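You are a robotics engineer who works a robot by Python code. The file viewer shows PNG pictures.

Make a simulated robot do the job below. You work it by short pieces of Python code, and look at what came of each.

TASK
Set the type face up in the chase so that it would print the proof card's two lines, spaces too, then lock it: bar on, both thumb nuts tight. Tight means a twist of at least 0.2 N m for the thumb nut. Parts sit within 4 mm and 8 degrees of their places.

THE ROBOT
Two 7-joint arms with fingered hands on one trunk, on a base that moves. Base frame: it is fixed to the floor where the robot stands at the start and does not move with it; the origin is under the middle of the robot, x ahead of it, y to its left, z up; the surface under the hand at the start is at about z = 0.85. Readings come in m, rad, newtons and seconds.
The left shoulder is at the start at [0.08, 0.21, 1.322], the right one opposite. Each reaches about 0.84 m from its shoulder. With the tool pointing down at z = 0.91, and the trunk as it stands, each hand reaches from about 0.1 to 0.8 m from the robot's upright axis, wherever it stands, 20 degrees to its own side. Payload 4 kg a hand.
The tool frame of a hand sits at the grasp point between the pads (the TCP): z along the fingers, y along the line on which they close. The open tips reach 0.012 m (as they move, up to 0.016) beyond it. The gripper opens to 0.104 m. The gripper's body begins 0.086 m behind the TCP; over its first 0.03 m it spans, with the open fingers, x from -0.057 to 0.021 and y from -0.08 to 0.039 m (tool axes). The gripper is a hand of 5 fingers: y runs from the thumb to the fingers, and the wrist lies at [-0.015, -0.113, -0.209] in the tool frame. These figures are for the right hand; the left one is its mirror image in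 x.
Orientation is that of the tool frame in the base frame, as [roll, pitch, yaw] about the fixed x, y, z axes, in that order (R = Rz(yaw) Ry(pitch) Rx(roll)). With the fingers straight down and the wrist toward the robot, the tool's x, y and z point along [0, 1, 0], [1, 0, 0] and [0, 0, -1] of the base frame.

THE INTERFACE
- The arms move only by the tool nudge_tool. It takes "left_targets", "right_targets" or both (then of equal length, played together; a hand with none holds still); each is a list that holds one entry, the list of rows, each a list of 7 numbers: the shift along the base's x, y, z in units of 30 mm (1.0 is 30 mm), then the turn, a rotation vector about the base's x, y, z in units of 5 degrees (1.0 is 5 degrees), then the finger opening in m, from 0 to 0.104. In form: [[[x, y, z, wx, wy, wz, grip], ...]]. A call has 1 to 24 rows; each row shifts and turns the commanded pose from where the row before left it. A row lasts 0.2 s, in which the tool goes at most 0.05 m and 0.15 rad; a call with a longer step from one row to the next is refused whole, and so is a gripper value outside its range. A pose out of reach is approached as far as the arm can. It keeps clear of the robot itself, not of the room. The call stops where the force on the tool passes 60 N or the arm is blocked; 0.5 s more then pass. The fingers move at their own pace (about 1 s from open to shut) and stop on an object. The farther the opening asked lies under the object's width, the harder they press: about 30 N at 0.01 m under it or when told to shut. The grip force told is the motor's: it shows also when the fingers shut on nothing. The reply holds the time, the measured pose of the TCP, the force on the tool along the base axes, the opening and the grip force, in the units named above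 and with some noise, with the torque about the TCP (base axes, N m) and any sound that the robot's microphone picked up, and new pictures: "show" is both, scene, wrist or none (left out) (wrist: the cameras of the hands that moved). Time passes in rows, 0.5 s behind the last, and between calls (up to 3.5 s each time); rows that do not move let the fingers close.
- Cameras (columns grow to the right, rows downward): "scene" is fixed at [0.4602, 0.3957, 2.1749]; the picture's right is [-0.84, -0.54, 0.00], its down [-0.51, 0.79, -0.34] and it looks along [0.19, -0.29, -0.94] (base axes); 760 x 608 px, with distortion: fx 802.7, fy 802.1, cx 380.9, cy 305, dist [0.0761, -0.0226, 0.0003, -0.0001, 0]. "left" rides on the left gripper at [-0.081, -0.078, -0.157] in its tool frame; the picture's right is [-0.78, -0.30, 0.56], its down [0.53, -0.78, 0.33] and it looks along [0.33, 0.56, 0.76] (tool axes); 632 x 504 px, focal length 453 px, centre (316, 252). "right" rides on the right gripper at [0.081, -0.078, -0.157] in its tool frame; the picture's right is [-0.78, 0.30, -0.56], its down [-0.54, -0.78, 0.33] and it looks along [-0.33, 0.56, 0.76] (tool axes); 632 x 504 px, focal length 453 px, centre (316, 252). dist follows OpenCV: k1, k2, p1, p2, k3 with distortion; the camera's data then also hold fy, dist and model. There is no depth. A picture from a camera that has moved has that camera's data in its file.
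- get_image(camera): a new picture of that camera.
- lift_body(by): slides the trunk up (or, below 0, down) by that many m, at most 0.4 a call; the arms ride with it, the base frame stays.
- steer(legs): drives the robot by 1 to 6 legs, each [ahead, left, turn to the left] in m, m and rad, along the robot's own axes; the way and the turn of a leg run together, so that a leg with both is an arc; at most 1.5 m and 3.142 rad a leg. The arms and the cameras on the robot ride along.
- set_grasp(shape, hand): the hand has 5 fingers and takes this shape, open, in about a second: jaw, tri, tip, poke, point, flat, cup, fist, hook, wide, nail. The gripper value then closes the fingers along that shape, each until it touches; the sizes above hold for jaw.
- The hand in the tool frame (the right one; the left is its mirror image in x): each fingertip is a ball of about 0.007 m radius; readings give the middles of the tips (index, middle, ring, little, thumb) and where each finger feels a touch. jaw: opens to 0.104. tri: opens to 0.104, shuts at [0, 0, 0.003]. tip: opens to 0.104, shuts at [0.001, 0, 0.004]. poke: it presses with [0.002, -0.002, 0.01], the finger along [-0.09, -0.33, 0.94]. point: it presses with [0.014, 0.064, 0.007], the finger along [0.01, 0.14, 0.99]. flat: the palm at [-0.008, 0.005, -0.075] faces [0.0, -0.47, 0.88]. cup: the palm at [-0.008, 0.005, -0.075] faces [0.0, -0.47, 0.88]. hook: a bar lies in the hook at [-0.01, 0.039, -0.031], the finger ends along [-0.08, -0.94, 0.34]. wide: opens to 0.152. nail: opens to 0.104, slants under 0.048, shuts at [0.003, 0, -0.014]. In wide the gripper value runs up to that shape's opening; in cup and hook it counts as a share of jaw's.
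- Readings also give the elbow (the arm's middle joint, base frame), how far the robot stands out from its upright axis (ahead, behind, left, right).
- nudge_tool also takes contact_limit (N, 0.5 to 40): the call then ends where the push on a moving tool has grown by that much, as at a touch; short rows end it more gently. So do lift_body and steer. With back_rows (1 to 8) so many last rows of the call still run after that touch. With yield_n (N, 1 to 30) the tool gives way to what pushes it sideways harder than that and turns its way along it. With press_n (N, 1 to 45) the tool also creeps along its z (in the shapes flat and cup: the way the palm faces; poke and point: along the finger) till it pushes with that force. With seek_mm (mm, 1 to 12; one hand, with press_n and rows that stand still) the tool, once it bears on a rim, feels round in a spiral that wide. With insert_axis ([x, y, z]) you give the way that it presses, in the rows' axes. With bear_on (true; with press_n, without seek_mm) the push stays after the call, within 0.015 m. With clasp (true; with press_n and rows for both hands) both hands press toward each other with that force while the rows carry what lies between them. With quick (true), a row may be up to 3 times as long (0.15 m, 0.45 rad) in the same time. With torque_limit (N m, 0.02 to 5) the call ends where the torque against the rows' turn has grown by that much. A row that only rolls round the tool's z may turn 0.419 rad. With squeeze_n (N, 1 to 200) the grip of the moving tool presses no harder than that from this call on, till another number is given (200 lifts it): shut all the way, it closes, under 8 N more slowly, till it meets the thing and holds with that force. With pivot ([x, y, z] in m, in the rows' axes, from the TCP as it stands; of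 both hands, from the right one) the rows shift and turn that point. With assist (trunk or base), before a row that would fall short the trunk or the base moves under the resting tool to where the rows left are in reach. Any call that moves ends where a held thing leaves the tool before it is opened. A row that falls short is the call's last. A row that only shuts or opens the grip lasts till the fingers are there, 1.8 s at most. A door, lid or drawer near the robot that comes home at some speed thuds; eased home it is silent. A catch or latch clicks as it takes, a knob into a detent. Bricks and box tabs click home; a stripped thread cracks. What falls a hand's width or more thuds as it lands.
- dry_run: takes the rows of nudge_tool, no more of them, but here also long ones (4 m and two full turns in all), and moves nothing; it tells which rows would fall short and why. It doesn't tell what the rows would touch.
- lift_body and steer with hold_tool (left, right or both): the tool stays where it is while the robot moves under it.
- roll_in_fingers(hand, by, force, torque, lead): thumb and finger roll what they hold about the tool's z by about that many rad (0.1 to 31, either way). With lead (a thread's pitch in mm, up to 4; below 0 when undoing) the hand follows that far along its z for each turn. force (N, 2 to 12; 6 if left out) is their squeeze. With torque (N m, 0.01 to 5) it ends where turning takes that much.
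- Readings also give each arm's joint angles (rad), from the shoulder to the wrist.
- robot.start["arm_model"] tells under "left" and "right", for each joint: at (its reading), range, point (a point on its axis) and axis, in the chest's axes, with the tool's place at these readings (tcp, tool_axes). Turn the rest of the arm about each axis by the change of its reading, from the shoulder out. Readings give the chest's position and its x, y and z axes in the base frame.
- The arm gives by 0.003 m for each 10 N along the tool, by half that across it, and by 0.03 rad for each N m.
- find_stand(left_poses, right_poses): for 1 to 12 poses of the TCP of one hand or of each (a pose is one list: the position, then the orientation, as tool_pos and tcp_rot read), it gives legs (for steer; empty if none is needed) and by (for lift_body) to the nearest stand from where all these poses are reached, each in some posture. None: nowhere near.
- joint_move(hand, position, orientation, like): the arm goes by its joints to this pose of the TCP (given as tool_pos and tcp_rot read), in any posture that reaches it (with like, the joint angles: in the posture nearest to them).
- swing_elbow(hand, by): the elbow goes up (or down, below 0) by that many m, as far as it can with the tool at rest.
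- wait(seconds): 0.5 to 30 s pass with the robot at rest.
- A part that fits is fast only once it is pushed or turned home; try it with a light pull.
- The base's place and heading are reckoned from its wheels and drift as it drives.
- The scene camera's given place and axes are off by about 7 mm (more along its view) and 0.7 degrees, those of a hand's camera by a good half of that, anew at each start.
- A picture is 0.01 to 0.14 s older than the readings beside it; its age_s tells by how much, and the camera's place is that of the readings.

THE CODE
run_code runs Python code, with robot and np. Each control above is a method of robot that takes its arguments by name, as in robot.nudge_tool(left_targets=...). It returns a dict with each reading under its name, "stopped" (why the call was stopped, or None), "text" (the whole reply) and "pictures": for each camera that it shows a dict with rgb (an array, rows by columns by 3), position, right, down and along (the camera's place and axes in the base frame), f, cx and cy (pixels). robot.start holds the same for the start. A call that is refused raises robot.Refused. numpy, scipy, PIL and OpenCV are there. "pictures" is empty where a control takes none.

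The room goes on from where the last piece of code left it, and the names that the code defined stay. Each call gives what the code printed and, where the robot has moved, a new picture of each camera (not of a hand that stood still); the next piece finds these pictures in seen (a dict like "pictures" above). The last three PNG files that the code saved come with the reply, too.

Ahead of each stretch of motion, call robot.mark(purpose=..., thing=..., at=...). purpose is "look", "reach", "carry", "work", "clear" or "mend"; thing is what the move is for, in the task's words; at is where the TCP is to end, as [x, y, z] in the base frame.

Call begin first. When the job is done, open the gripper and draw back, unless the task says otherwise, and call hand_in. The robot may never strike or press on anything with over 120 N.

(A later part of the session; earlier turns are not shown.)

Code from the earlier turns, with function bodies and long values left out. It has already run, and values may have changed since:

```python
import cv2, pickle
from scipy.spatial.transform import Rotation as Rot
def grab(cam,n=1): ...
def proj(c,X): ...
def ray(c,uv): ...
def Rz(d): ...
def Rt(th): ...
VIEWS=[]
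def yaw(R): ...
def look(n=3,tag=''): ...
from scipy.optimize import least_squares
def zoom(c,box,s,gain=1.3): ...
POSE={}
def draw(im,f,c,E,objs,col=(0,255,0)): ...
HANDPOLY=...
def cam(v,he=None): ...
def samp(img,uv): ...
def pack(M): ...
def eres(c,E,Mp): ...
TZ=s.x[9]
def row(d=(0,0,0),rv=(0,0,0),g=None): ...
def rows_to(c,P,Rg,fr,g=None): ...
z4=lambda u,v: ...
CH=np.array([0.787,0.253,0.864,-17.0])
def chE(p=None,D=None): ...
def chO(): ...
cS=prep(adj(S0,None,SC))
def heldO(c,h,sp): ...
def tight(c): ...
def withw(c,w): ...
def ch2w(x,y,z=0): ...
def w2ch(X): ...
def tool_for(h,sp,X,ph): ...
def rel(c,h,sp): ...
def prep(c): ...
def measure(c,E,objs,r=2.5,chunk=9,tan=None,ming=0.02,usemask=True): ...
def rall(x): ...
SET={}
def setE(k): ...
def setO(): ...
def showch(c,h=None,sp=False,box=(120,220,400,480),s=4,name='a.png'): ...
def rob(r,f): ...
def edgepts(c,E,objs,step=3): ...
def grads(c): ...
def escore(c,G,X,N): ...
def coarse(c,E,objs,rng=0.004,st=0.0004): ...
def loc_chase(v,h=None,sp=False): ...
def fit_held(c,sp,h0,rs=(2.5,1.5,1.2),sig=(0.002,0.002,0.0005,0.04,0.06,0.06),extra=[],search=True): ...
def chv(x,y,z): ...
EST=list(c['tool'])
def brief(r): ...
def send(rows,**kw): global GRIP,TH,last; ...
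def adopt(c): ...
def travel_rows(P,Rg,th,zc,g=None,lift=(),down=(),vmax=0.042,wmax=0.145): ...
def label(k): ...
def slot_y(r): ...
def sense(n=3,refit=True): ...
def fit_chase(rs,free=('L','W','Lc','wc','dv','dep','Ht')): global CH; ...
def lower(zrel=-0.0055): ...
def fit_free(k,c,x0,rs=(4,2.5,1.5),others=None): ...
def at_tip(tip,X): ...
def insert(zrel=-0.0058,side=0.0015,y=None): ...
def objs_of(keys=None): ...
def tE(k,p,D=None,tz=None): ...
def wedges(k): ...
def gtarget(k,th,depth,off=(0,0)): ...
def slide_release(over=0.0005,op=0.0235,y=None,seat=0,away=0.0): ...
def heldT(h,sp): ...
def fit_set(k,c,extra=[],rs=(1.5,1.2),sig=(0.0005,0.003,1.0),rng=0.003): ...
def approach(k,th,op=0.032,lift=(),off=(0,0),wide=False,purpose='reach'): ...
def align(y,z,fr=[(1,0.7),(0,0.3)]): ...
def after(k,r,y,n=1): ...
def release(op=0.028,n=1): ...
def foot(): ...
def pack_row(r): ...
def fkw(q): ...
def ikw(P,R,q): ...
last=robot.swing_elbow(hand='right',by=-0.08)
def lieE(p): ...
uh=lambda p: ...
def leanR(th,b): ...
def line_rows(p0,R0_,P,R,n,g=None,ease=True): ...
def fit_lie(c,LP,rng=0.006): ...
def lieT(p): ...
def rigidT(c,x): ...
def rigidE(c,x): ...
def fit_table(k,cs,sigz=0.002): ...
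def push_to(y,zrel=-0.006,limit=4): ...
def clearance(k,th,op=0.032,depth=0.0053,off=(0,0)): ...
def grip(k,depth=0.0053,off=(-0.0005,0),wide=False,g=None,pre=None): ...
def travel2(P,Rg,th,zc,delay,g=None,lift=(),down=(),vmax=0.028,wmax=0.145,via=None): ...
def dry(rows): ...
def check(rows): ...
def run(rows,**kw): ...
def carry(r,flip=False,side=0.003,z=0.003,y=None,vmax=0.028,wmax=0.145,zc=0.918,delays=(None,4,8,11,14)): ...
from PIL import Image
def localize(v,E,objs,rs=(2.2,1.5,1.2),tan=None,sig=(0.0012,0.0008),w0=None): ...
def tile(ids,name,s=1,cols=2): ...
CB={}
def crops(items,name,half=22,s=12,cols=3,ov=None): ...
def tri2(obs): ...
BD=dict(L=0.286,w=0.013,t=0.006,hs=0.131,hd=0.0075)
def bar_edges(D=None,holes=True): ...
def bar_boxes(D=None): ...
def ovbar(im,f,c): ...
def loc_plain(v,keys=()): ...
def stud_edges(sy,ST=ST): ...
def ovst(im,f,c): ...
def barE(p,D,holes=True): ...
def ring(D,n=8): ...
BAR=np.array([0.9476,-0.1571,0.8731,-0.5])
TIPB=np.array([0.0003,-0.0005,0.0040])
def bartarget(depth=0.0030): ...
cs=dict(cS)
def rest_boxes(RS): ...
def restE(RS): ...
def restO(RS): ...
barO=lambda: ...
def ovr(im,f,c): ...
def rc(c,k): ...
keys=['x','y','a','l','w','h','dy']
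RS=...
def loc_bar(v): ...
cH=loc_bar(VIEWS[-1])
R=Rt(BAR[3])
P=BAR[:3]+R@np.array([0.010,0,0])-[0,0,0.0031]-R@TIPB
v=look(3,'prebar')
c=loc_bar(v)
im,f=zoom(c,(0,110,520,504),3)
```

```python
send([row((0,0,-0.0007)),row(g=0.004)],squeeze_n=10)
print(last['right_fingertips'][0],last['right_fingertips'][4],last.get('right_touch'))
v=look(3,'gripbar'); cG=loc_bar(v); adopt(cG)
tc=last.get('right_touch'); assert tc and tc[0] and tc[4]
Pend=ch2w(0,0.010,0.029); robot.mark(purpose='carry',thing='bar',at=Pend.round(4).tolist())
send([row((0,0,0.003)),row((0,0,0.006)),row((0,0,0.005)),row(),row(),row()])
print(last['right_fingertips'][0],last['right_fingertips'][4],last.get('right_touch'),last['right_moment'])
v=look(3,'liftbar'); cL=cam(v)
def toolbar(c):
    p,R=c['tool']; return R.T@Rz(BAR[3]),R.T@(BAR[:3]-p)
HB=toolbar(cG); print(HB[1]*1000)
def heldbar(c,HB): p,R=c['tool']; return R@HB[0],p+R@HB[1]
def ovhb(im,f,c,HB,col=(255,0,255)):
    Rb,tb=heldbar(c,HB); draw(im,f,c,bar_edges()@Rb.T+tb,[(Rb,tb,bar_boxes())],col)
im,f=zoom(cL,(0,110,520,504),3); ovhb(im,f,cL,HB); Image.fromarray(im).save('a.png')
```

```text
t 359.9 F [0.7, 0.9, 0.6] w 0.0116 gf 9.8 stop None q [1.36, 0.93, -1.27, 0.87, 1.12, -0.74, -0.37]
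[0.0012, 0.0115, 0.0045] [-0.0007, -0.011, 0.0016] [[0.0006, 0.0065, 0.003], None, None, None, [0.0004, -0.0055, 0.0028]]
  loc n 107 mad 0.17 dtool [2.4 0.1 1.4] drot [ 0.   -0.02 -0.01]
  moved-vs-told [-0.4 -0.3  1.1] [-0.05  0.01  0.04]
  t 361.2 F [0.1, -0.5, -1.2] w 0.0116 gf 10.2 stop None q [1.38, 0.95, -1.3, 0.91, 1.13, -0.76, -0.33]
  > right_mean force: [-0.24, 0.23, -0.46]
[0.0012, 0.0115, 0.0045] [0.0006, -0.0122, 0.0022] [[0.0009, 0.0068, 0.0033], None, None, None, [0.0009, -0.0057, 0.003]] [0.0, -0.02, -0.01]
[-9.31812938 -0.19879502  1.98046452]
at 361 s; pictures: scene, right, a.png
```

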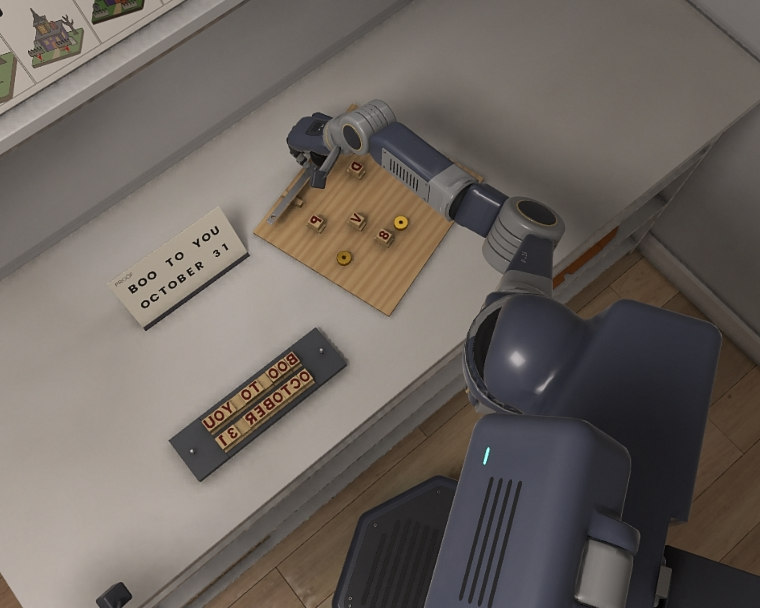

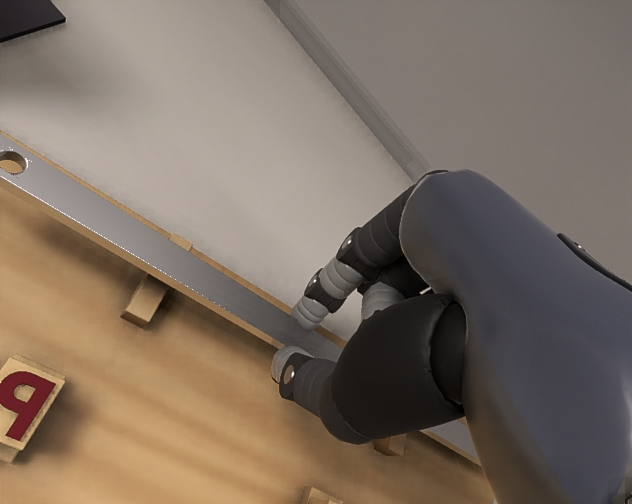

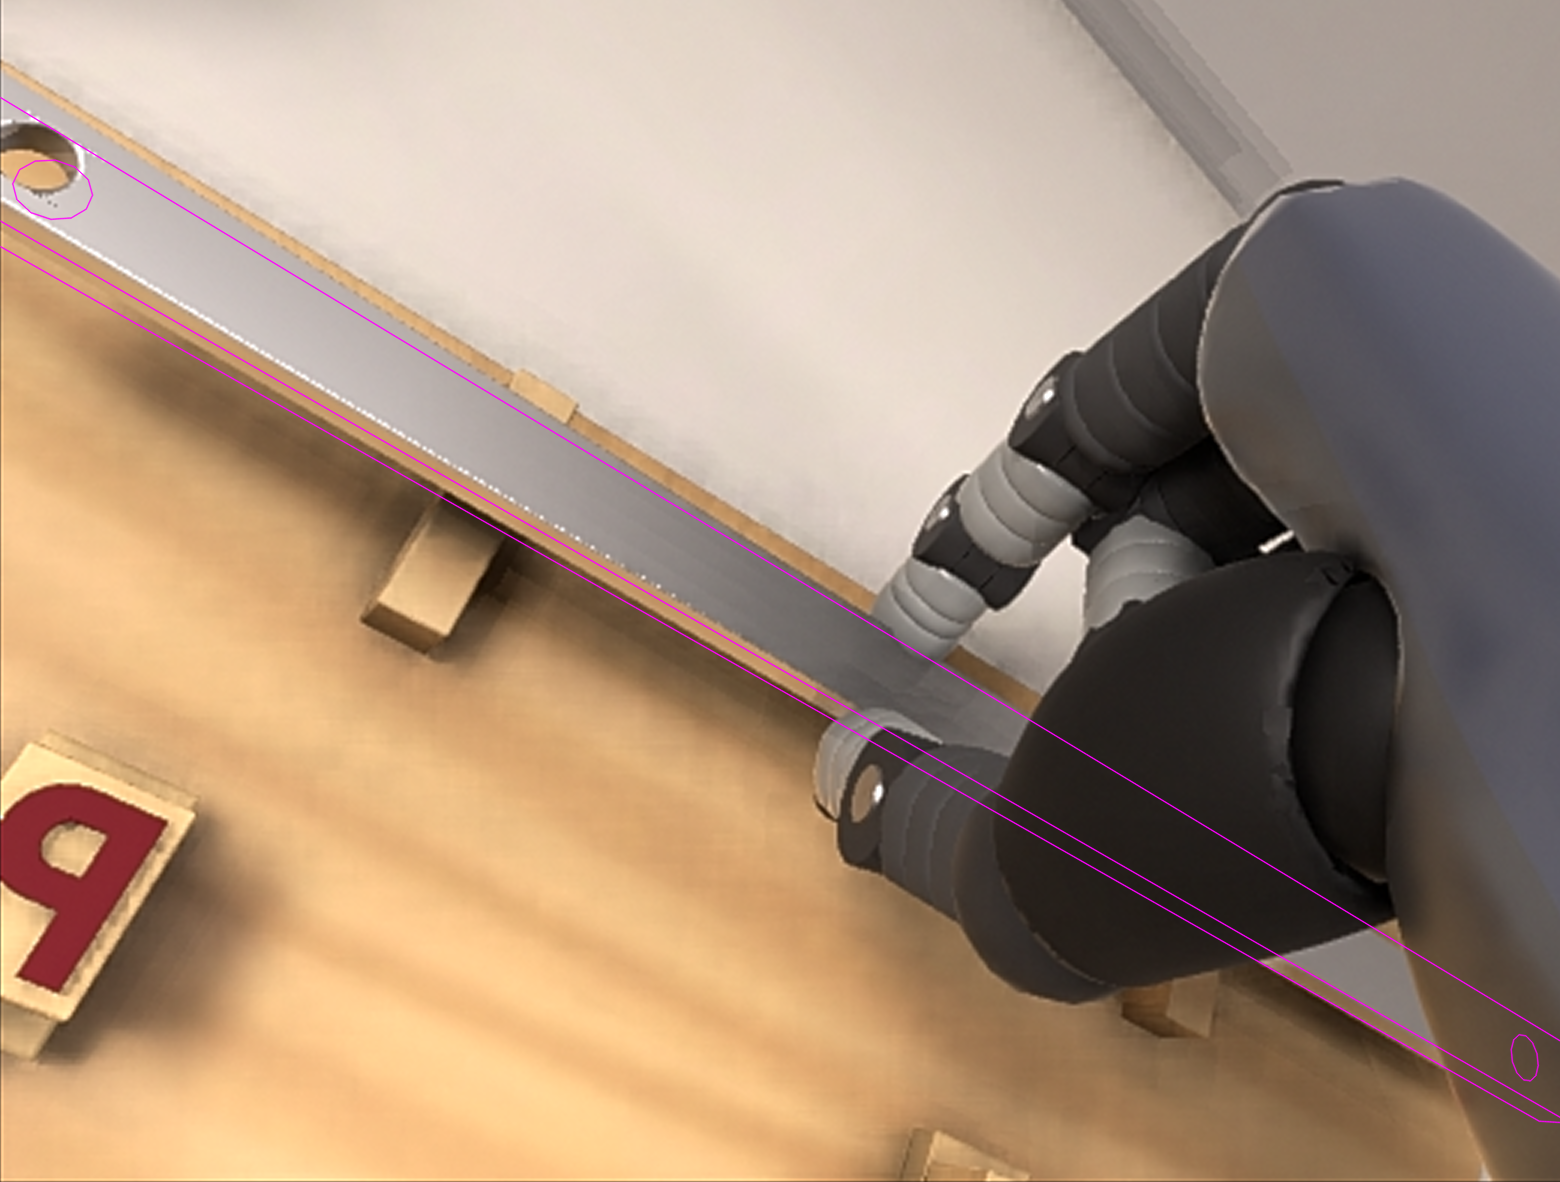

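```python
def hb_T(x):
    # x: shift of the bar's point under the pinch (tool axes), rotvec (tool axes)
    R0=np.array([[0,1,0],[1,0,0],[0,0,-1.]]); R=Rot.from_rotvec(x[3:]).as_matrix()@R0
    return R,x[:3]-R@np.array([0,0.0095,0])
def hbE(c,x,E=None):
    Rb,tb=heldbar(c,hb_T(x)); return (bar_edges(BD,False) if E is None else E)@Rb.T+tb
def hbO(c,x): Rb,tb=heldbar(c,hb_T(x)); return [(Rb,tb,bar_boxes())]
def barmask(c):
    m=np.zeros((504,632),np.uint8); cv2.fillPoly(m,[HANDPOLY],1); m[:,:335]=0
    cv2.fillPoly(m,[np.array([(285,300),(345,290),(345,330),(320,340),(288,320)]),np.array([(268,342),(300,343),(345,358),(345,440),(268,400)])],1)
    cv2.fillPoly(m,[np.array([(428,433),(464,420),(476,462),(470,470)])],0)
    d=dict(c); d['hm']=m; return d
def holepts(c,x,hd=0.0082,r=4):
    # radial edge points of the left hole's upper rim
    Rb,tb=heldbar(c,hb_T(x)); out=[]; C=np.ravel(proj(c,tb+Rb@[0,0.130,0]))
    for a in np.linspace(0,2*np.pi,32,endpoint=False):
        uv=np.ravel(proj(c,tb+Rb@[hd/2*np.cos(a),0.130+hd/2*np.sin(a),0])); n=(uv-C)/np.linalg.norm(uv-C); o=np.arange(-r,r+.01,.25); G=uv+o[:,None]*n
        if G[:,0].min()<1.5: continue
        rgb=np.stack([samp(c['fl'][...,k],G[None])[0] for k in range(3)],1); s=(rgb[:,0]-rgb[:,2])/(rgb.sum(1)/3+10); l=rgb.mean(1)/rgb[-4:].mean()
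        g=np.maximum(-(s[4:]-s[:-4]),0)*2+np.maximum(np.minimum(l[4:],1)-np.minimum(l[:-4],1),0); i=int(np.argmax(g*np.exp(-o[2:-2]**2/(2*r*r))))
        if g[i]>0.1: out.append(G[i+2])
    return np.array(out)
def holeres(c,x,pts,hd):
    Rb,tb=heldbar(c,hb_T(x)); cl=Rb.T@(c['position']-tb); d=np.array([np.ravel(ray(c,p)) for p in pts])@Rb
    X=cl+d*(-cl[2]/d[:,2])[:,None]; return (np.hypot(X[:,0],X[:,1]-0.130)-hd/2)/0.00035
def fit_hbar(c,x0,sig=(0.0007,0.001,0.0008,0.05,0.1,0.1),rs=(3,2,1.3),extra=[],hd=None,search=True):
    c=barmask(c); x=np.array(x0,float); hd=hd or BD['hd']
    if search:
        G=grads(c); best=[]
        for a in np.radians(np.arange(-4,4.1,0.2)):
            y=x+[0,0,0,0,a,0]
            X,N=edgepts(c,hbE(c,y),hbO(c,y),2); best.append((escore(c,G,X,N)[0],a))
        x[4]+=max(best)[1]
    for r in rs:
        M=pack(measure(c,hbE(c,x),hbO(c,x)+extra,r,chunk=10)); pts=holepts(c,x,hd,r+1.5)
        s=least_squares(lambda y:np.r_[rob(eres(c,hbE(c,y),M)/0.35,r/1.4),rob(holeres(c,y,pts,hd)/0.5,r),(y-x0)/np.array(sig)],x+1e-6,x_scale=[1e-3]*3+[.01]*3); x=s.x
    cov=np.linalg.inv(s.jac.T@s.jac); sd=np.sqrt(np.diag(cov))
    print('  hbar',(x[:3]*1000).round(2),np.degrees(x[3:]).round(2),'sd',(sd[:3]*1000).round(2),np.degrees(sd[3:]).round(2),'n',len(M[0]),len(pts),'mad',round(np.median(np.abs(eres(c,hbE(c,x),M))),2),'hole',round(np.median(holeres(c,x,pts,hd))*0.35,2))
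    return x,pts
xs={}
for nm,i in(('pre',-3),('grip',-2),('lift',-1)):
    c_=cam(VIEWS[i]); xs[nm],pts=fit_hbar(c_,np.array([0,-0.0003,0.0015,0,0,0]),hd=0.0082)
im,f=zoom(c_,(0,110,520,504),3); BD['hd']=0.0082; ovhb(im,f,c_,hb_T(xs['lift']))
for p in f(pts): cv2.circle(im,(int(p[0]),int(p[1])),1,(0,255,0),-1)
Image.fromarray(im).save('a.png')
```

```text
  hbar [ 0.36 -0.77  0.93] [ 0.93 -0.09 -0.42] sd [0.17 0.26 0.62] [0.33 0.47 0.21] n 90 25 mad 0.11 hole -0.29
  hbar [1.02 0.03 1.01] [ 2.66  0.68 -2.75] sd [0.16 0.27 0.65] [0.34 0.53 0.23] n 85 19 mad 0.11 hole -0.18
  hbar [ 0.77 -0.46 -0.19] [ 2.01  5.05 -2.04] sd [0.16 0.26 0.59] [0.35 0.57 0.26] n 90 21 mad 0.1 hole -0.41
at 361 s; pictures: a.png
```

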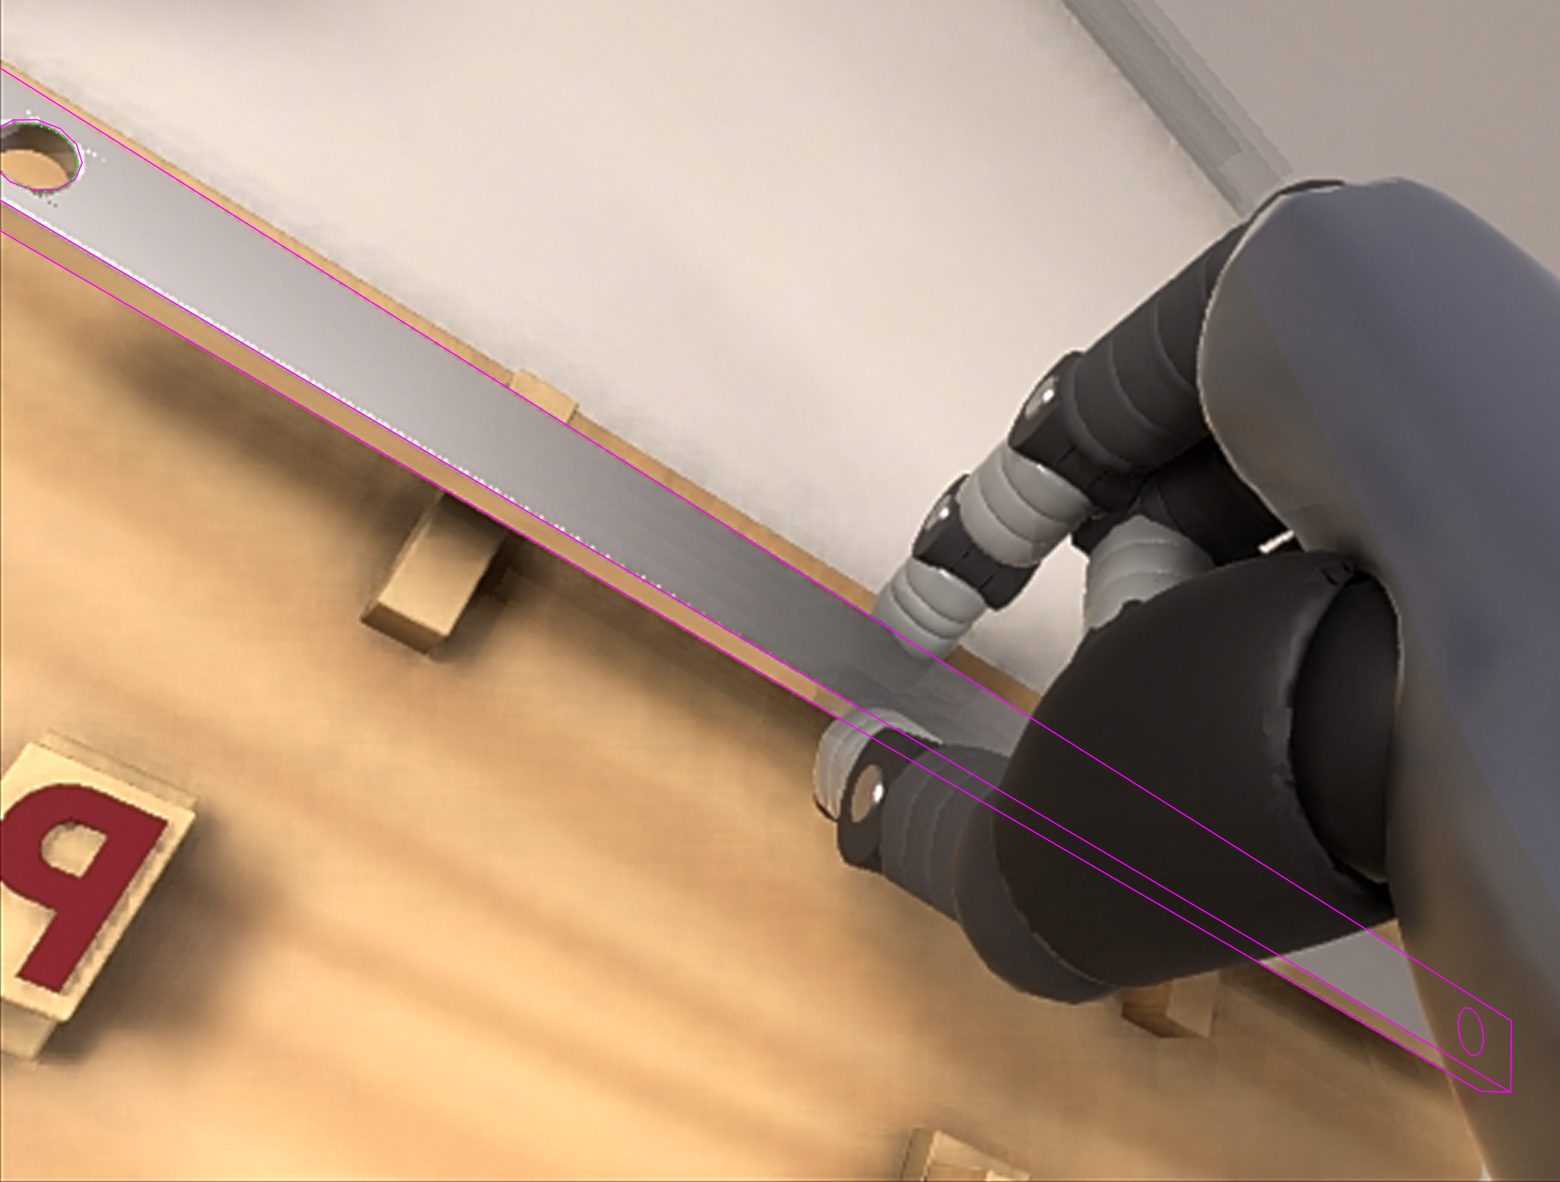

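```python
v=look(3,'liftbar2'); x2,_=fit_hbar(cam(v),xs['lift'],hd=0.0078)
r=robot.wait(seconds=1.0); last=r; print([l for l in r['text'].split('\n') if 'right' in l and ('force' in l or 'moment' in l or 'touch' in l)],r['t'])
v=look(3,'liftbar3'); x3,_=fit_hbar(cam(v),x2,hd=0.0078)
```

```text
hbar [ 0.66 -0.9  -1.22] [ 2.04  4.   -1.57] sd [0.17 0.24 0.55] [0.35 0.49 0.23] n 90 22 mad 0.13 hole -0.16
['right_wrist_force: [0.4, 0.5, -0.4]', 'right_mean force: [0.17, -0.2, -0.31]', 'right_moment: [-0.02, -0.01, 0.04]', 'right_gripper_force: 10.1', 'right_touch: [[0.0013, 0.0071, 0.0024], -, -, -, [0.0018, -0.0062, 0.0029]]'] 362.2
  hbar [ 0.58 -1.14 -1.77] [ 2.05  3.76 -1.48] sd [0.17 0.23 0.53] [0.35 0.48 0.22] n 90 22 mad 0.12 hole -0.15
at 362 s; pictures: scene
```

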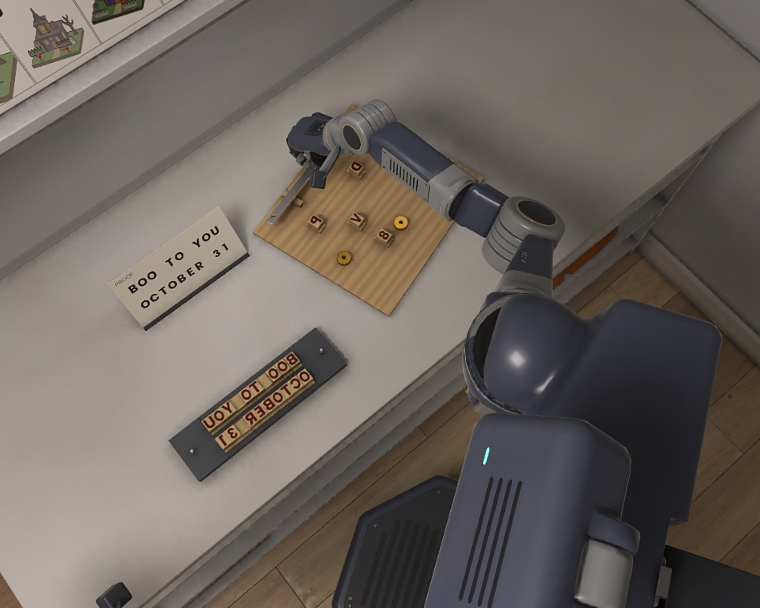

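```python
def shift(a,b,box):
    x0,y0,x1,y1=box; A=a['fl'][y0:y1,x0:x1].mean(2).astype(np.float32); B=b['fl'][y0:y1,x0:x1].mean(2).astype(np.float32)
    W=np.eye(2,3,dtype=np.float32); cv2.findTransformECC(A,B,W,cv2.MOTION_TRANSLATION,(3,100,1e-6),None,1); return W[:,2].round(2)
print([VIEWS[i]['tag'] for i in(-3,-2,-1)], shift(VIEWS[-3],VIEWS[-2],(2,148,30,176)),shift(VIEWS[-3],VIEWS[-1],(2,148,30,176)))
def scene(n=4):
    s=grab('scene',n); d={k:cS[k] for k in('f','cx','cy','fy','dist','position','right','down','along')}; d['fl']=s['fl'].astype(np.float32); d['rgb']=s['rgb']; prep(d); return d
cs2=scene(6)
c_=localize(VIEWS[-1],np.concatenate([restE(RS)]+[wedges(k) for k in POSE]),restO(RS)+hbO(cam(VIEWS[-1]),x3)+objs_of())
ims=[]
for x in(xs['lift'],x3,xs['grip']):
    im,f=zoom(cs2,(255,160,325,240),8,1.4); draw(im,f,cs2,hbE(c_,x,bar_edges()),hbO(c_,x),(255,0,255)); draw(im,f,cs2,restE(RS),restO(RS)+hbO(c_,x)); ims.append(im)
im,f=zoom(cs,(255,160,325,240),8,1.4); ovr(im,f,cs); ims.append(im)
Image.fromarray(np.vstack([np.hstack(ims[:2]),np.hstack(ims[2:])])).save('a.png')
```

```text
['liftbar', 'liftbar2', 'liftbar3'] [ 0.   -0.01] [-0.08  0.05]
  loc n 59 mad 0.22 dtool [ 0.7  0.1 -0.9] drot [0.01 0.   0.  ]
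at 362 s; pictures: a.png
```

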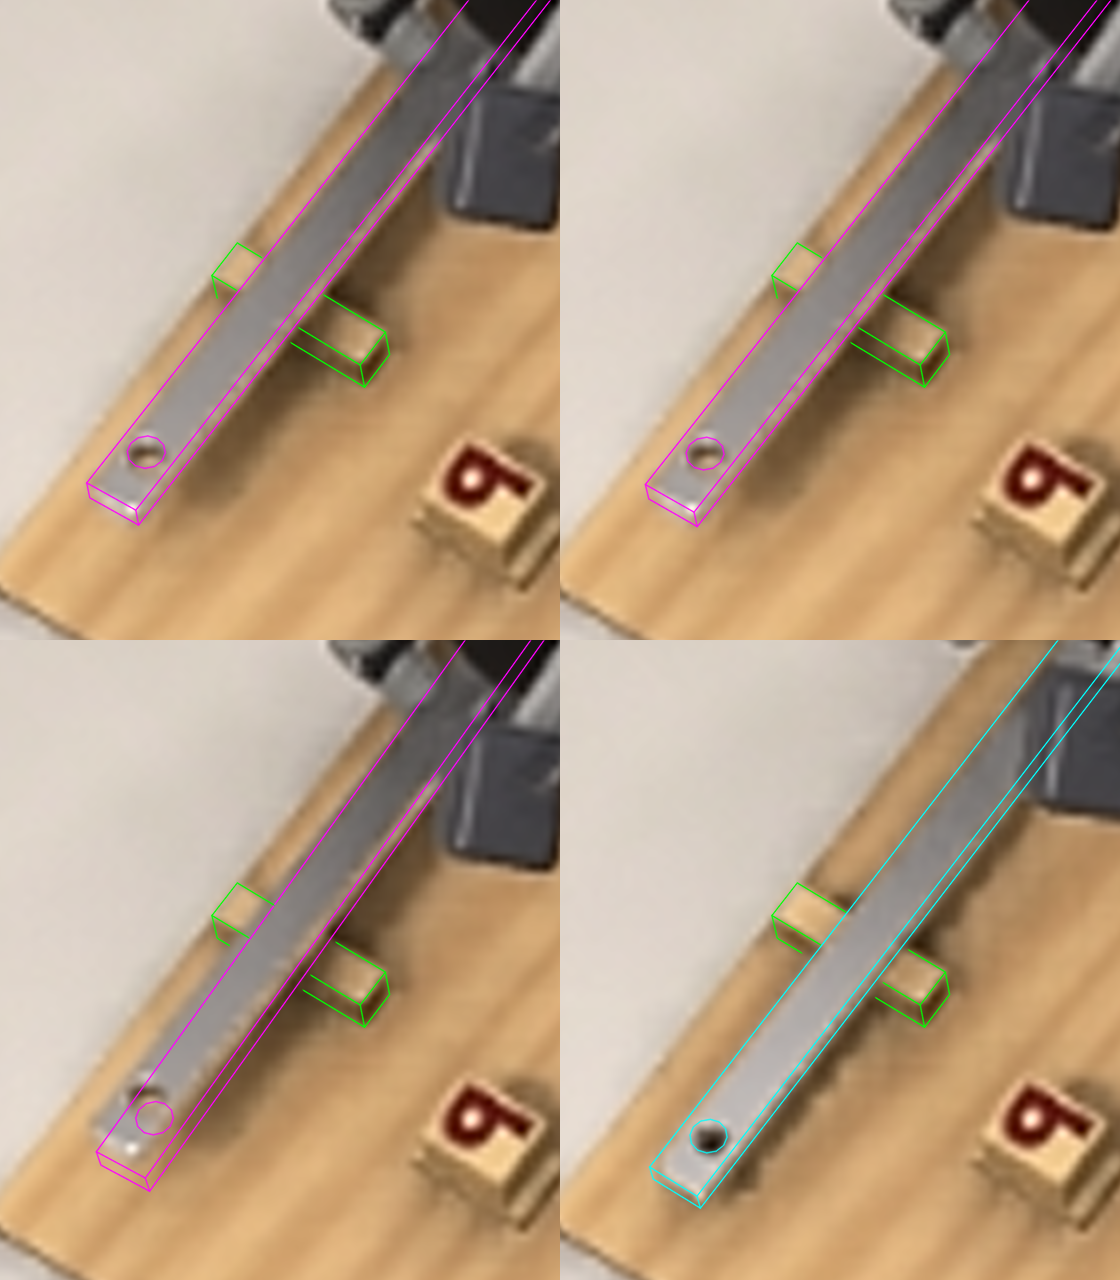

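```python
BD['hd']=0.0078
XB,_=fit_hbar(cam(VIEWS[-1]),np.array([0.0006,-0.0005,0.0003,0.03,0.08,-0.03]),sig=(0.0007,0.0007,0.0004,0.05,0.1,0.1),search=False)
adopt(c_)
def tool_for_bar(x,hole,tilt,yawd=0.0,rollbias=0.9):
    """tool pose that puts the left hole's lower centre at chase point `hole`, left end down by tilt (deg)"""
    x=np.array(x,float); x[3]-=np.radians(rollbias); Rb,tb=hb_T(x)
    Rw=Rz(CH[3]+yawd)@Rot.from_euler('x',-tilt,degrees=True).as_matrix(); R=Rw@Rb.T
    return ch2w(*hole)-R@(tb+Rb@np.array([0,0.130,-BD['t']])),R
P,R=tool_for_bar(XB,(0,0.130,0.0275),4.0); print(P,yaw(R),np.degrees(np.arccos(-R[2,2])))
lf=0.908-EST[0][2]; print(lf)
rows=travel2(P,R,yaw(R),0.921,0,lift=(lf*0.45,lf*0.55),down=(0.005,0.003),vmax=0.024,via=(-0.022,-0.005))
print(len(rows),dry(rows))
# sweep check
p,Rr=EST[0].copy(),EST[1].copy(); Rb,tb=hb_T(XB)
for r_ in rows:
    p=p+np.array(r_[:3])*0.03; Rr=Rot.from_rotvec(np.radians(np.array(r_[3:6])*5)).as_matrix()@Rr
    L_,R__=[p+Rr@(tb+Rb@[0,s_*0.143,-0.0062]) for s_ in(1,-1)]; print(p.round(3),L_.round(3),R__.round(3))
```

```text
hbar [ 0.75 -0.44 -0.16] [ 2.08  4.53 -1.83] sd [0.16 0.16 0.36] [0.36 0.43 0.2 ] n 90 22 mad 0.13 hole -0.16
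  moved-vs-told [-0.   0.4 -0.8] [ 0.04  0.05 -0.13]
[0.78627819 0.2576103  0.90790963] -19.253288587364278 8.620081629233075
0.019648409052971938
25 every row is in reach
[ 0.948 -0.147  0.897] [ 0.945 -0.013  0.902] [ 0.95  -0.298  0.878]
[ 0.948 -0.147  0.908] [ 0.945 -0.013  0.913] [ 0.95  -0.298  0.889]
[ 0.944 -0.141  0.915] [ 0.946 -0.007  0.918] [ 0.941 -0.292  0.898]
[ 0.935 -0.126  0.919] [0.947 0.008 0.917] [ 0.92  -0.277  0.908]
[ 0.923 -0.106  0.921] [0.949 0.026 0.912] [ 0.893 -0.254  0.918]
[ 0.912 -0.085  0.921] [0.947 0.044 0.907] [ 0.87  -0.231  0.923]
[ 0.9   -0.065  0.921] [0.94  0.063 0.906] [ 0.854 -0.209  0.925]
[ 0.889 -0.044  0.921] [0.929 0.083 0.906] [ 0.843 -0.189  0.925]
[ 0.878 -0.023  0.921] [0.918 0.104 0.906] [ 0.832 -0.168  0.925]
[ 0.868 -0.003  0.921] [0.908 0.125 0.906] [ 0.822 -0.147  0.925]
[0.858 0.018 0.921] [0.898 0.146 0.906] [ 0.812 -0.126  0.925]
[0.849 0.04  0.921] [0.889 0.167 0.906] [ 0.803 -0.105  0.925]
[0.841 0.061 0.921] [0.881 0.188 0.906] [ 0.795 -0.084  0.925]
[0.833 0.082 0.921] [0.873 0.209 0.906] [ 0.787 -0.062  0.925]
[0.826 0.104 0.921] [0.866 0.231 0.906] [ 0.779 -0.041  0.925]
[0.819 0.125 0.921] [0.859 0.253 0.906] [ 0.773 -0.019  0.925]
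[0.813 0.147 0.921] [0.853 0.274 0.906] [0.766 0.002 0.925]
[0.807 0.169 0.921] [0.847 0.296 0.906] [0.761 0.024 0.925]
[0.802 0.191 0.921] [0.841 0.318 0.906] [0.755 0.046 0.925]
[0.796 0.212 0.921] [0.836 0.34  0.906] [0.75  0.068 0.925]
[0.791 0.234 0.92 ] [0.831 0.362 0.905] [0.745 0.09  0.925]
[0.788 0.251 0.918] [0.828 0.378 0.903] [0.741 0.106 0.923]
[0.786 0.258 0.916] [0.826 0.385 0.9  ] [0.74  0.113 0.92 ]
[0.786 0.258 0.911] [0.826 0.385 0.895] [0.74  0.113 0.915]
[0.786 0.258 0.908] [0.826 0.385 0.892] [0.74  0.113 0.912]
at 362 s; pictures: scene
```

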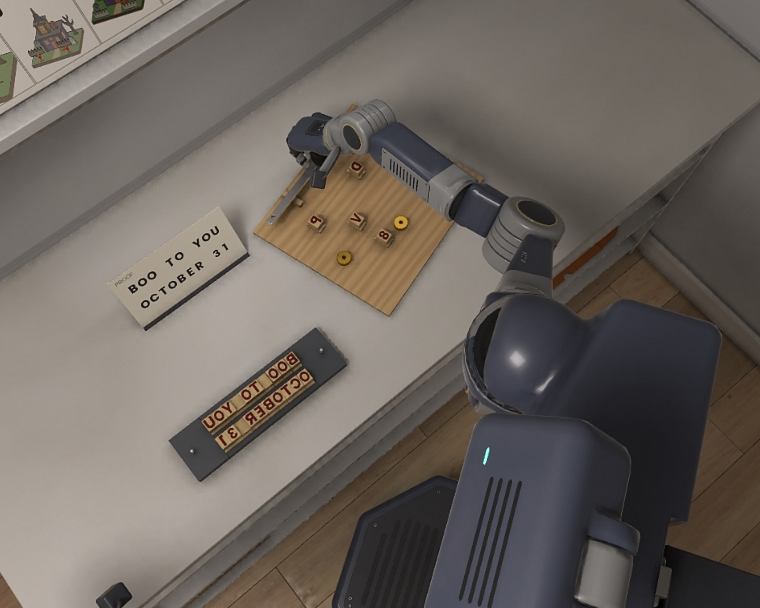

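```python
rows=travel2(P,R,yaw(R),0.921,2,lift=(lf*0.45,lf*0.55),down=(0.005,0.003),vmax=0.0255,wmax=0.023,via=(-0.030,-0.008))
print(len(rows),dry(rows))
p,Rr=EST[0].copy(),EST[1].copy(); mn=9; zl=9
for r_ in rows:
    p=p+np.array(r_[:3])*0.03; Rr=Rot.from_rotvec(np.radians(np.array(r_[3:6])*5)).as_matrix()@Rr
    pts=np.array([p+Rr@(tb+Rb@[0,s_*0.143,-0.0062]) for s_ in np.linspace(-1,1,30)])
    q=np.array([0.954,0.042])+np.linspace(0,1,30)[:,None]*np.array([0.062,0.208]); mn=min(mn,np.linalg.norm(pts[:,None,:2]-q[None],axis=2).min())
    print(p.round(3),pts[-1].round(3),pts[0].round(3))
print(mn); assert mn>0.024
r=run(rows); assert not r['stopped']
print(last['right_touch'],last['right_elbow'])
v=look(4,'placebar'); c0=cam(v)
c=localize(v,np.concatenate([chE()]+[setE(k) for k in SET]),chO()+setO()+hbO(c0,XB)); adopt(c)
im,f=zoom(c,(0,110,520,504),3); ob=chO()+setO()+hbO(c,XB); draw(im,f,c,chE(),ob); ovhb(im,f,c,hb_T(XB)); Image.fromarray(im).save('a.png')
```

```text
24 every row is in reach
[ 0.948 -0.147  0.897] [ 0.945 -0.013  0.902] [ 0.95  -0.298  0.878]
[ 0.948 -0.147  0.908] [ 0.945 -0.013  0.913] [ 0.95  -0.298  0.889]
[ 0.944 -0.141  0.915] [ 0.941 -0.007  0.92 ] [ 0.945 -0.292  0.896]
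[ 0.933 -0.125  0.919] [0.93  0.009 0.924] [ 0.935 -0.276  0.9  ]
[ 0.919 -0.104  0.921] [0.917 0.03  0.926] [ 0.92  -0.255  0.903]
[ 0.906 -0.083  0.921] [0.906 0.051 0.925] [ 0.904 -0.234  0.904]
[ 0.892 -0.062  0.921] [0.896 0.072 0.923] [ 0.887 -0.213  0.906]
[ 0.88  -0.041  0.921] [0.886 0.094 0.922] [ 0.871 -0.192  0.907]
[ 0.868 -0.019  0.921] [0.878 0.115 0.92 ] [ 0.855 -0.17   0.909]
[0.857 0.003 0.921] [0.87  0.137 0.919] [ 0.841 -0.148  0.911]
[0.846 0.025 0.921] [0.862 0.158 0.917] [ 0.827 -0.126  0.912]
[0.837 0.047 0.921] [0.856 0.18  0.916] [ 0.814 -0.103  0.914]
[0.829 0.07  0.921] [0.851 0.202 0.914] [ 0.802 -0.08   0.916]
[0.821 0.092 0.921] [0.846 0.224 0.913] [ 0.791 -0.057  0.917]
[0.814 0.115 0.921] [0.842 0.246 0.911] [ 0.781 -0.033  0.919]
[0.808 0.138 0.921] [0.839 0.269 0.91 ] [ 0.772 -0.009  0.921]
[0.803 0.162 0.921] [0.837 0.291 0.908] [0.763 0.015 0.922]
[0.798 0.185 0.921] [0.835 0.314 0.907] [0.755 0.04  0.924]
[0.794 0.209 0.921] [0.833 0.337 0.906] [0.749 0.064 0.925]
[0.79  0.233 0.92 ] [0.83  0.36  0.905] [0.744 0.088 0.925]
[0.787 0.25  0.918] [0.827 0.378 0.903] [0.741 0.106 0.923]
[0.786 0.258 0.916] [0.826 0.385 0.9  ] [0.74  0.113 0.92 ]
[0.786 0.258 0.911] [0.826 0.385 0.895] [0.74  0.113 0.915]
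[0.786 0.258 0.908] [0.826 0.385 0.892] [0.74  0.113 0.912]
0.03860365300799856
  t 368.0 F [0.2, -0.5, -1.9] w 0.0116 gf 9.5 stop None q [0.69, 0.3, -1.35, 1.73, -0.39, -1.7, 1.14]
[[0.0019, 0.0075, 0.0032], None, None, None, [0.0008, -0.0062, 0.0033]] [0.5211, 0.0653, 1.033]
  loc n 503 mad 0.2 dtool [-0.   0.8 -0.5] drot [ 0.02 -0.05 -0.05]
  moved-vs-told [-0.9 -0.6  0.2] [-0.14  0.16 -0.06]
at 368 s; pictures: scene, right, a.png
```

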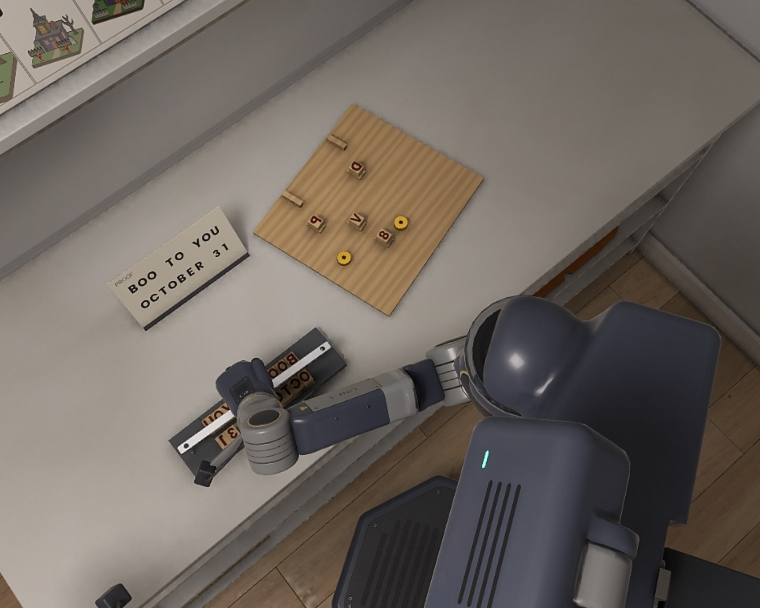

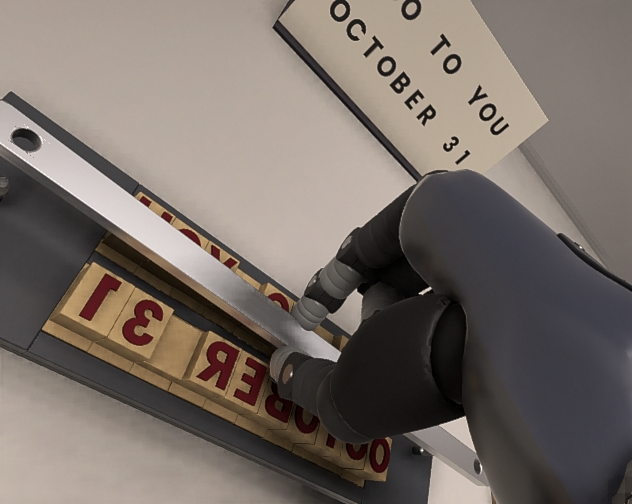

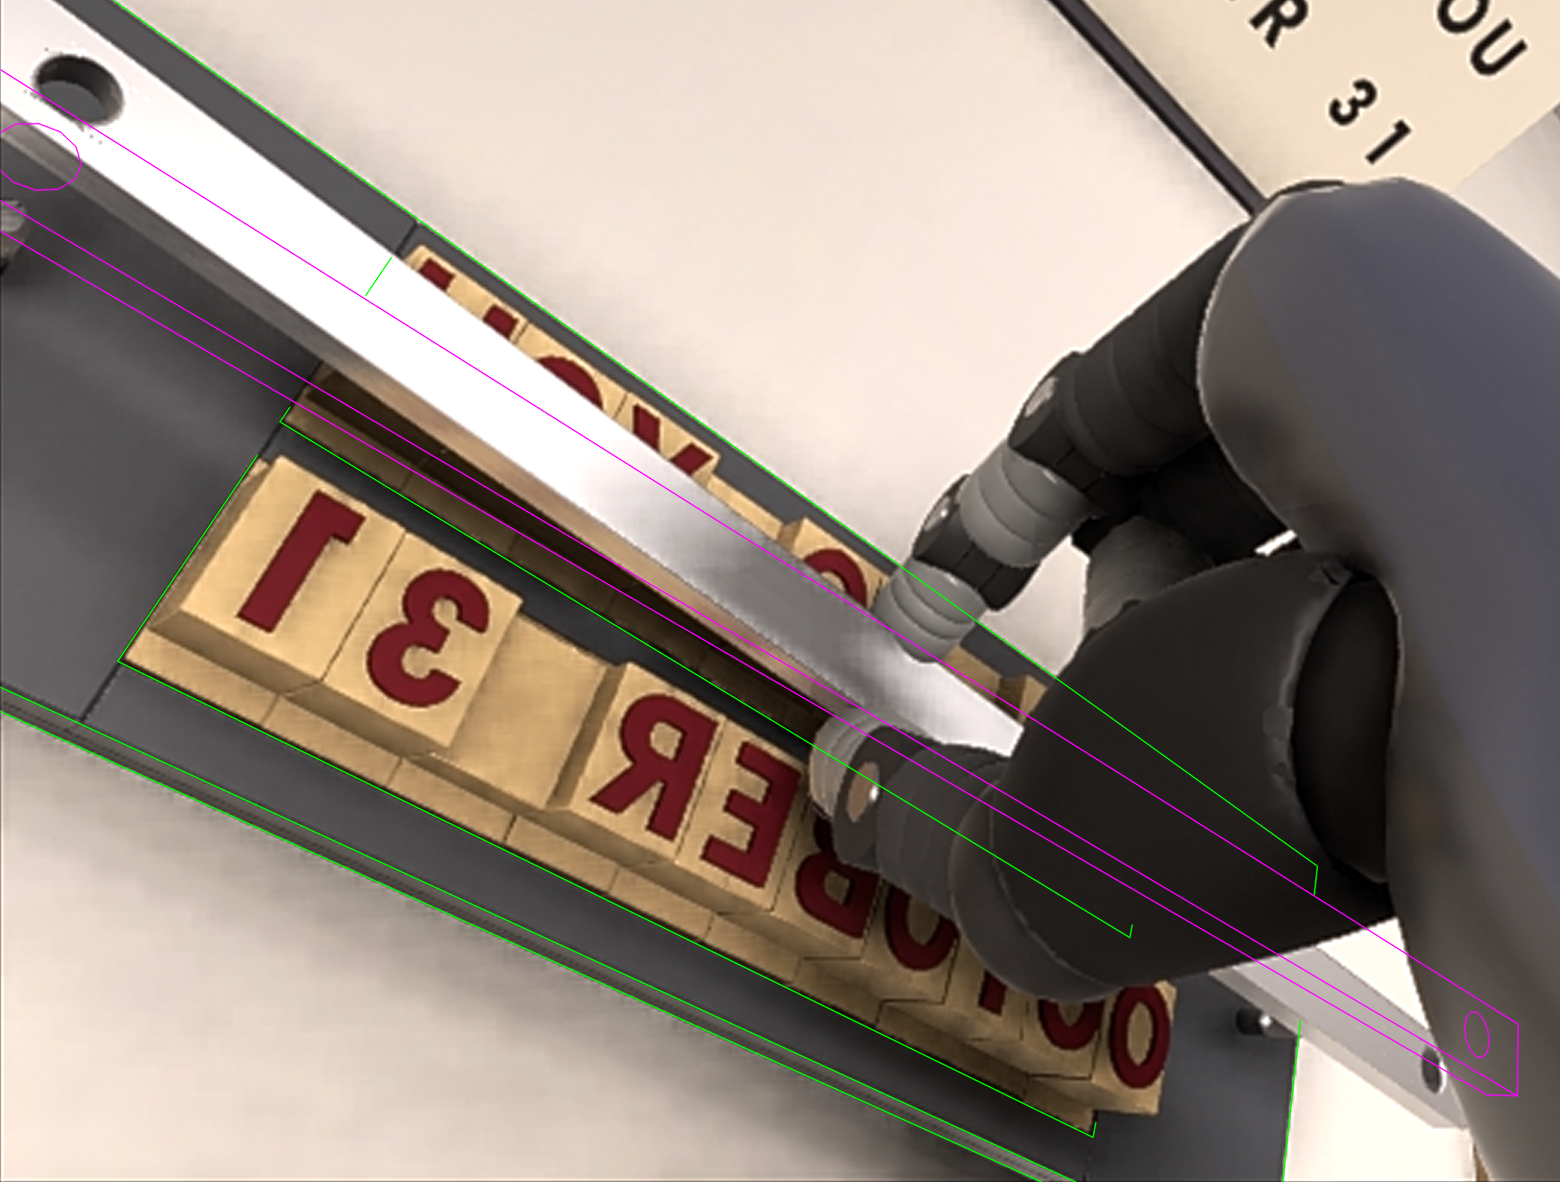

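```python
def init_hbar(c,x0,uvL,uvR):
    def f(x):
        Rb,tb=heldbar(c,hb_T(x)); return np.r_[np.ravel(proj(c,tb+Rb@[0,0.13,0]))-uvL,(np.ravel(proj(c,tb+Rb@[0,-0.13,0]))-uvR)*0.7,(x-x0)/np.array([.001,.001,.001,.02,.3,.3])]
    return least_squares(f,x0,x_scale=[1e-3]*3+[.01]*3).x
def barmask(c):
    m=np.zeros((504,632),np.uint8); cv2.fillPoly(m,[HANDPOLY],1); m[:,:335]=0
    cv2.fillPoly(m,[np.array([(285,300),(345,290),(345,330),(320,340),(288,320)]),np.array([(268,342),(300,343),(345,358),(345,440),(268,400)])],1)
    cv2.fillPoly(m,[np.array([(396,440),(463,420),(474,455),(486,490),(440,490)])],0)
    d=dict(c); d['hm']=m; return d
xi=init_hbar(c,XB,np.array([26.3,140.0]),np.array([477.7,466.3])); print(xi[:3]*1000,np.degrees(xi[3:]))
xh,pts=fit_hbar(c,xi,search=False,sig=(0.001,0.001,0.001,0.05,0.1,0.1))
def barrel(Rb,tb):
    o=lambda p:w2ch(tb+Rb@np.array(p))*1000; Rr=Rz(-CH[3])@Rb
    print('  L',o([0,0.13,-BD['t']]).round(2),'R',o([0,-0.13,-BD['t']]).round(2),'pinch',o([0,0.0095,-BD['t']]).round(2),'tilt(left down)',round(-np.degrees(np.arcsin(Rr[2,1])),2),'yaw',round(np.degrees(np.arctan2(-Rr[0,1],Rr[1,1])),2),'roll',round(np.degrees(np.arcsin(-Rr[2,0])),1))
barrel(*heldbar(c,hb_T(xh)))
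cs2=scene(8)
im,f=zoom(cs2,(160,320,360,490),7,1.0); ob=chO()+setO()+hbO(c,xh); draw(im,f,cs2,chE(),ob); draw(im,f,cs2,hbE(c,xh,bar_edges()),hbO(c,xh),(255,0,255)); Image.fromarray(im).save('b.png')
im,f=zoom(c,(0,90,520,504),3,1.1); draw(im,f,c,chE(),ob); ovhb(im,f,c,hb_T(xh)); Image.fromarray(im).save('a.png')
```

```text
[ 1.01806658 -0.62628475 -0.17676911] [2.0787777  7.76926843 0.84549954]
  hbar [ 0.82 -0.93 -0.77] [2.1  7.92 0.88] sd [0.12 0.21 0.41] [0.33 0.25 0.13] n 106 32 mad 0.16 hole -0.08
  L [  4.62 129.85  35.03] R [  -7.98 -129.82   38.54] pinch [-1.22  9.5  36.66] tilt(left down) 0.77 yaw -2.78 roll 0.7
at 368 s; pictures: b.png, a.png
```

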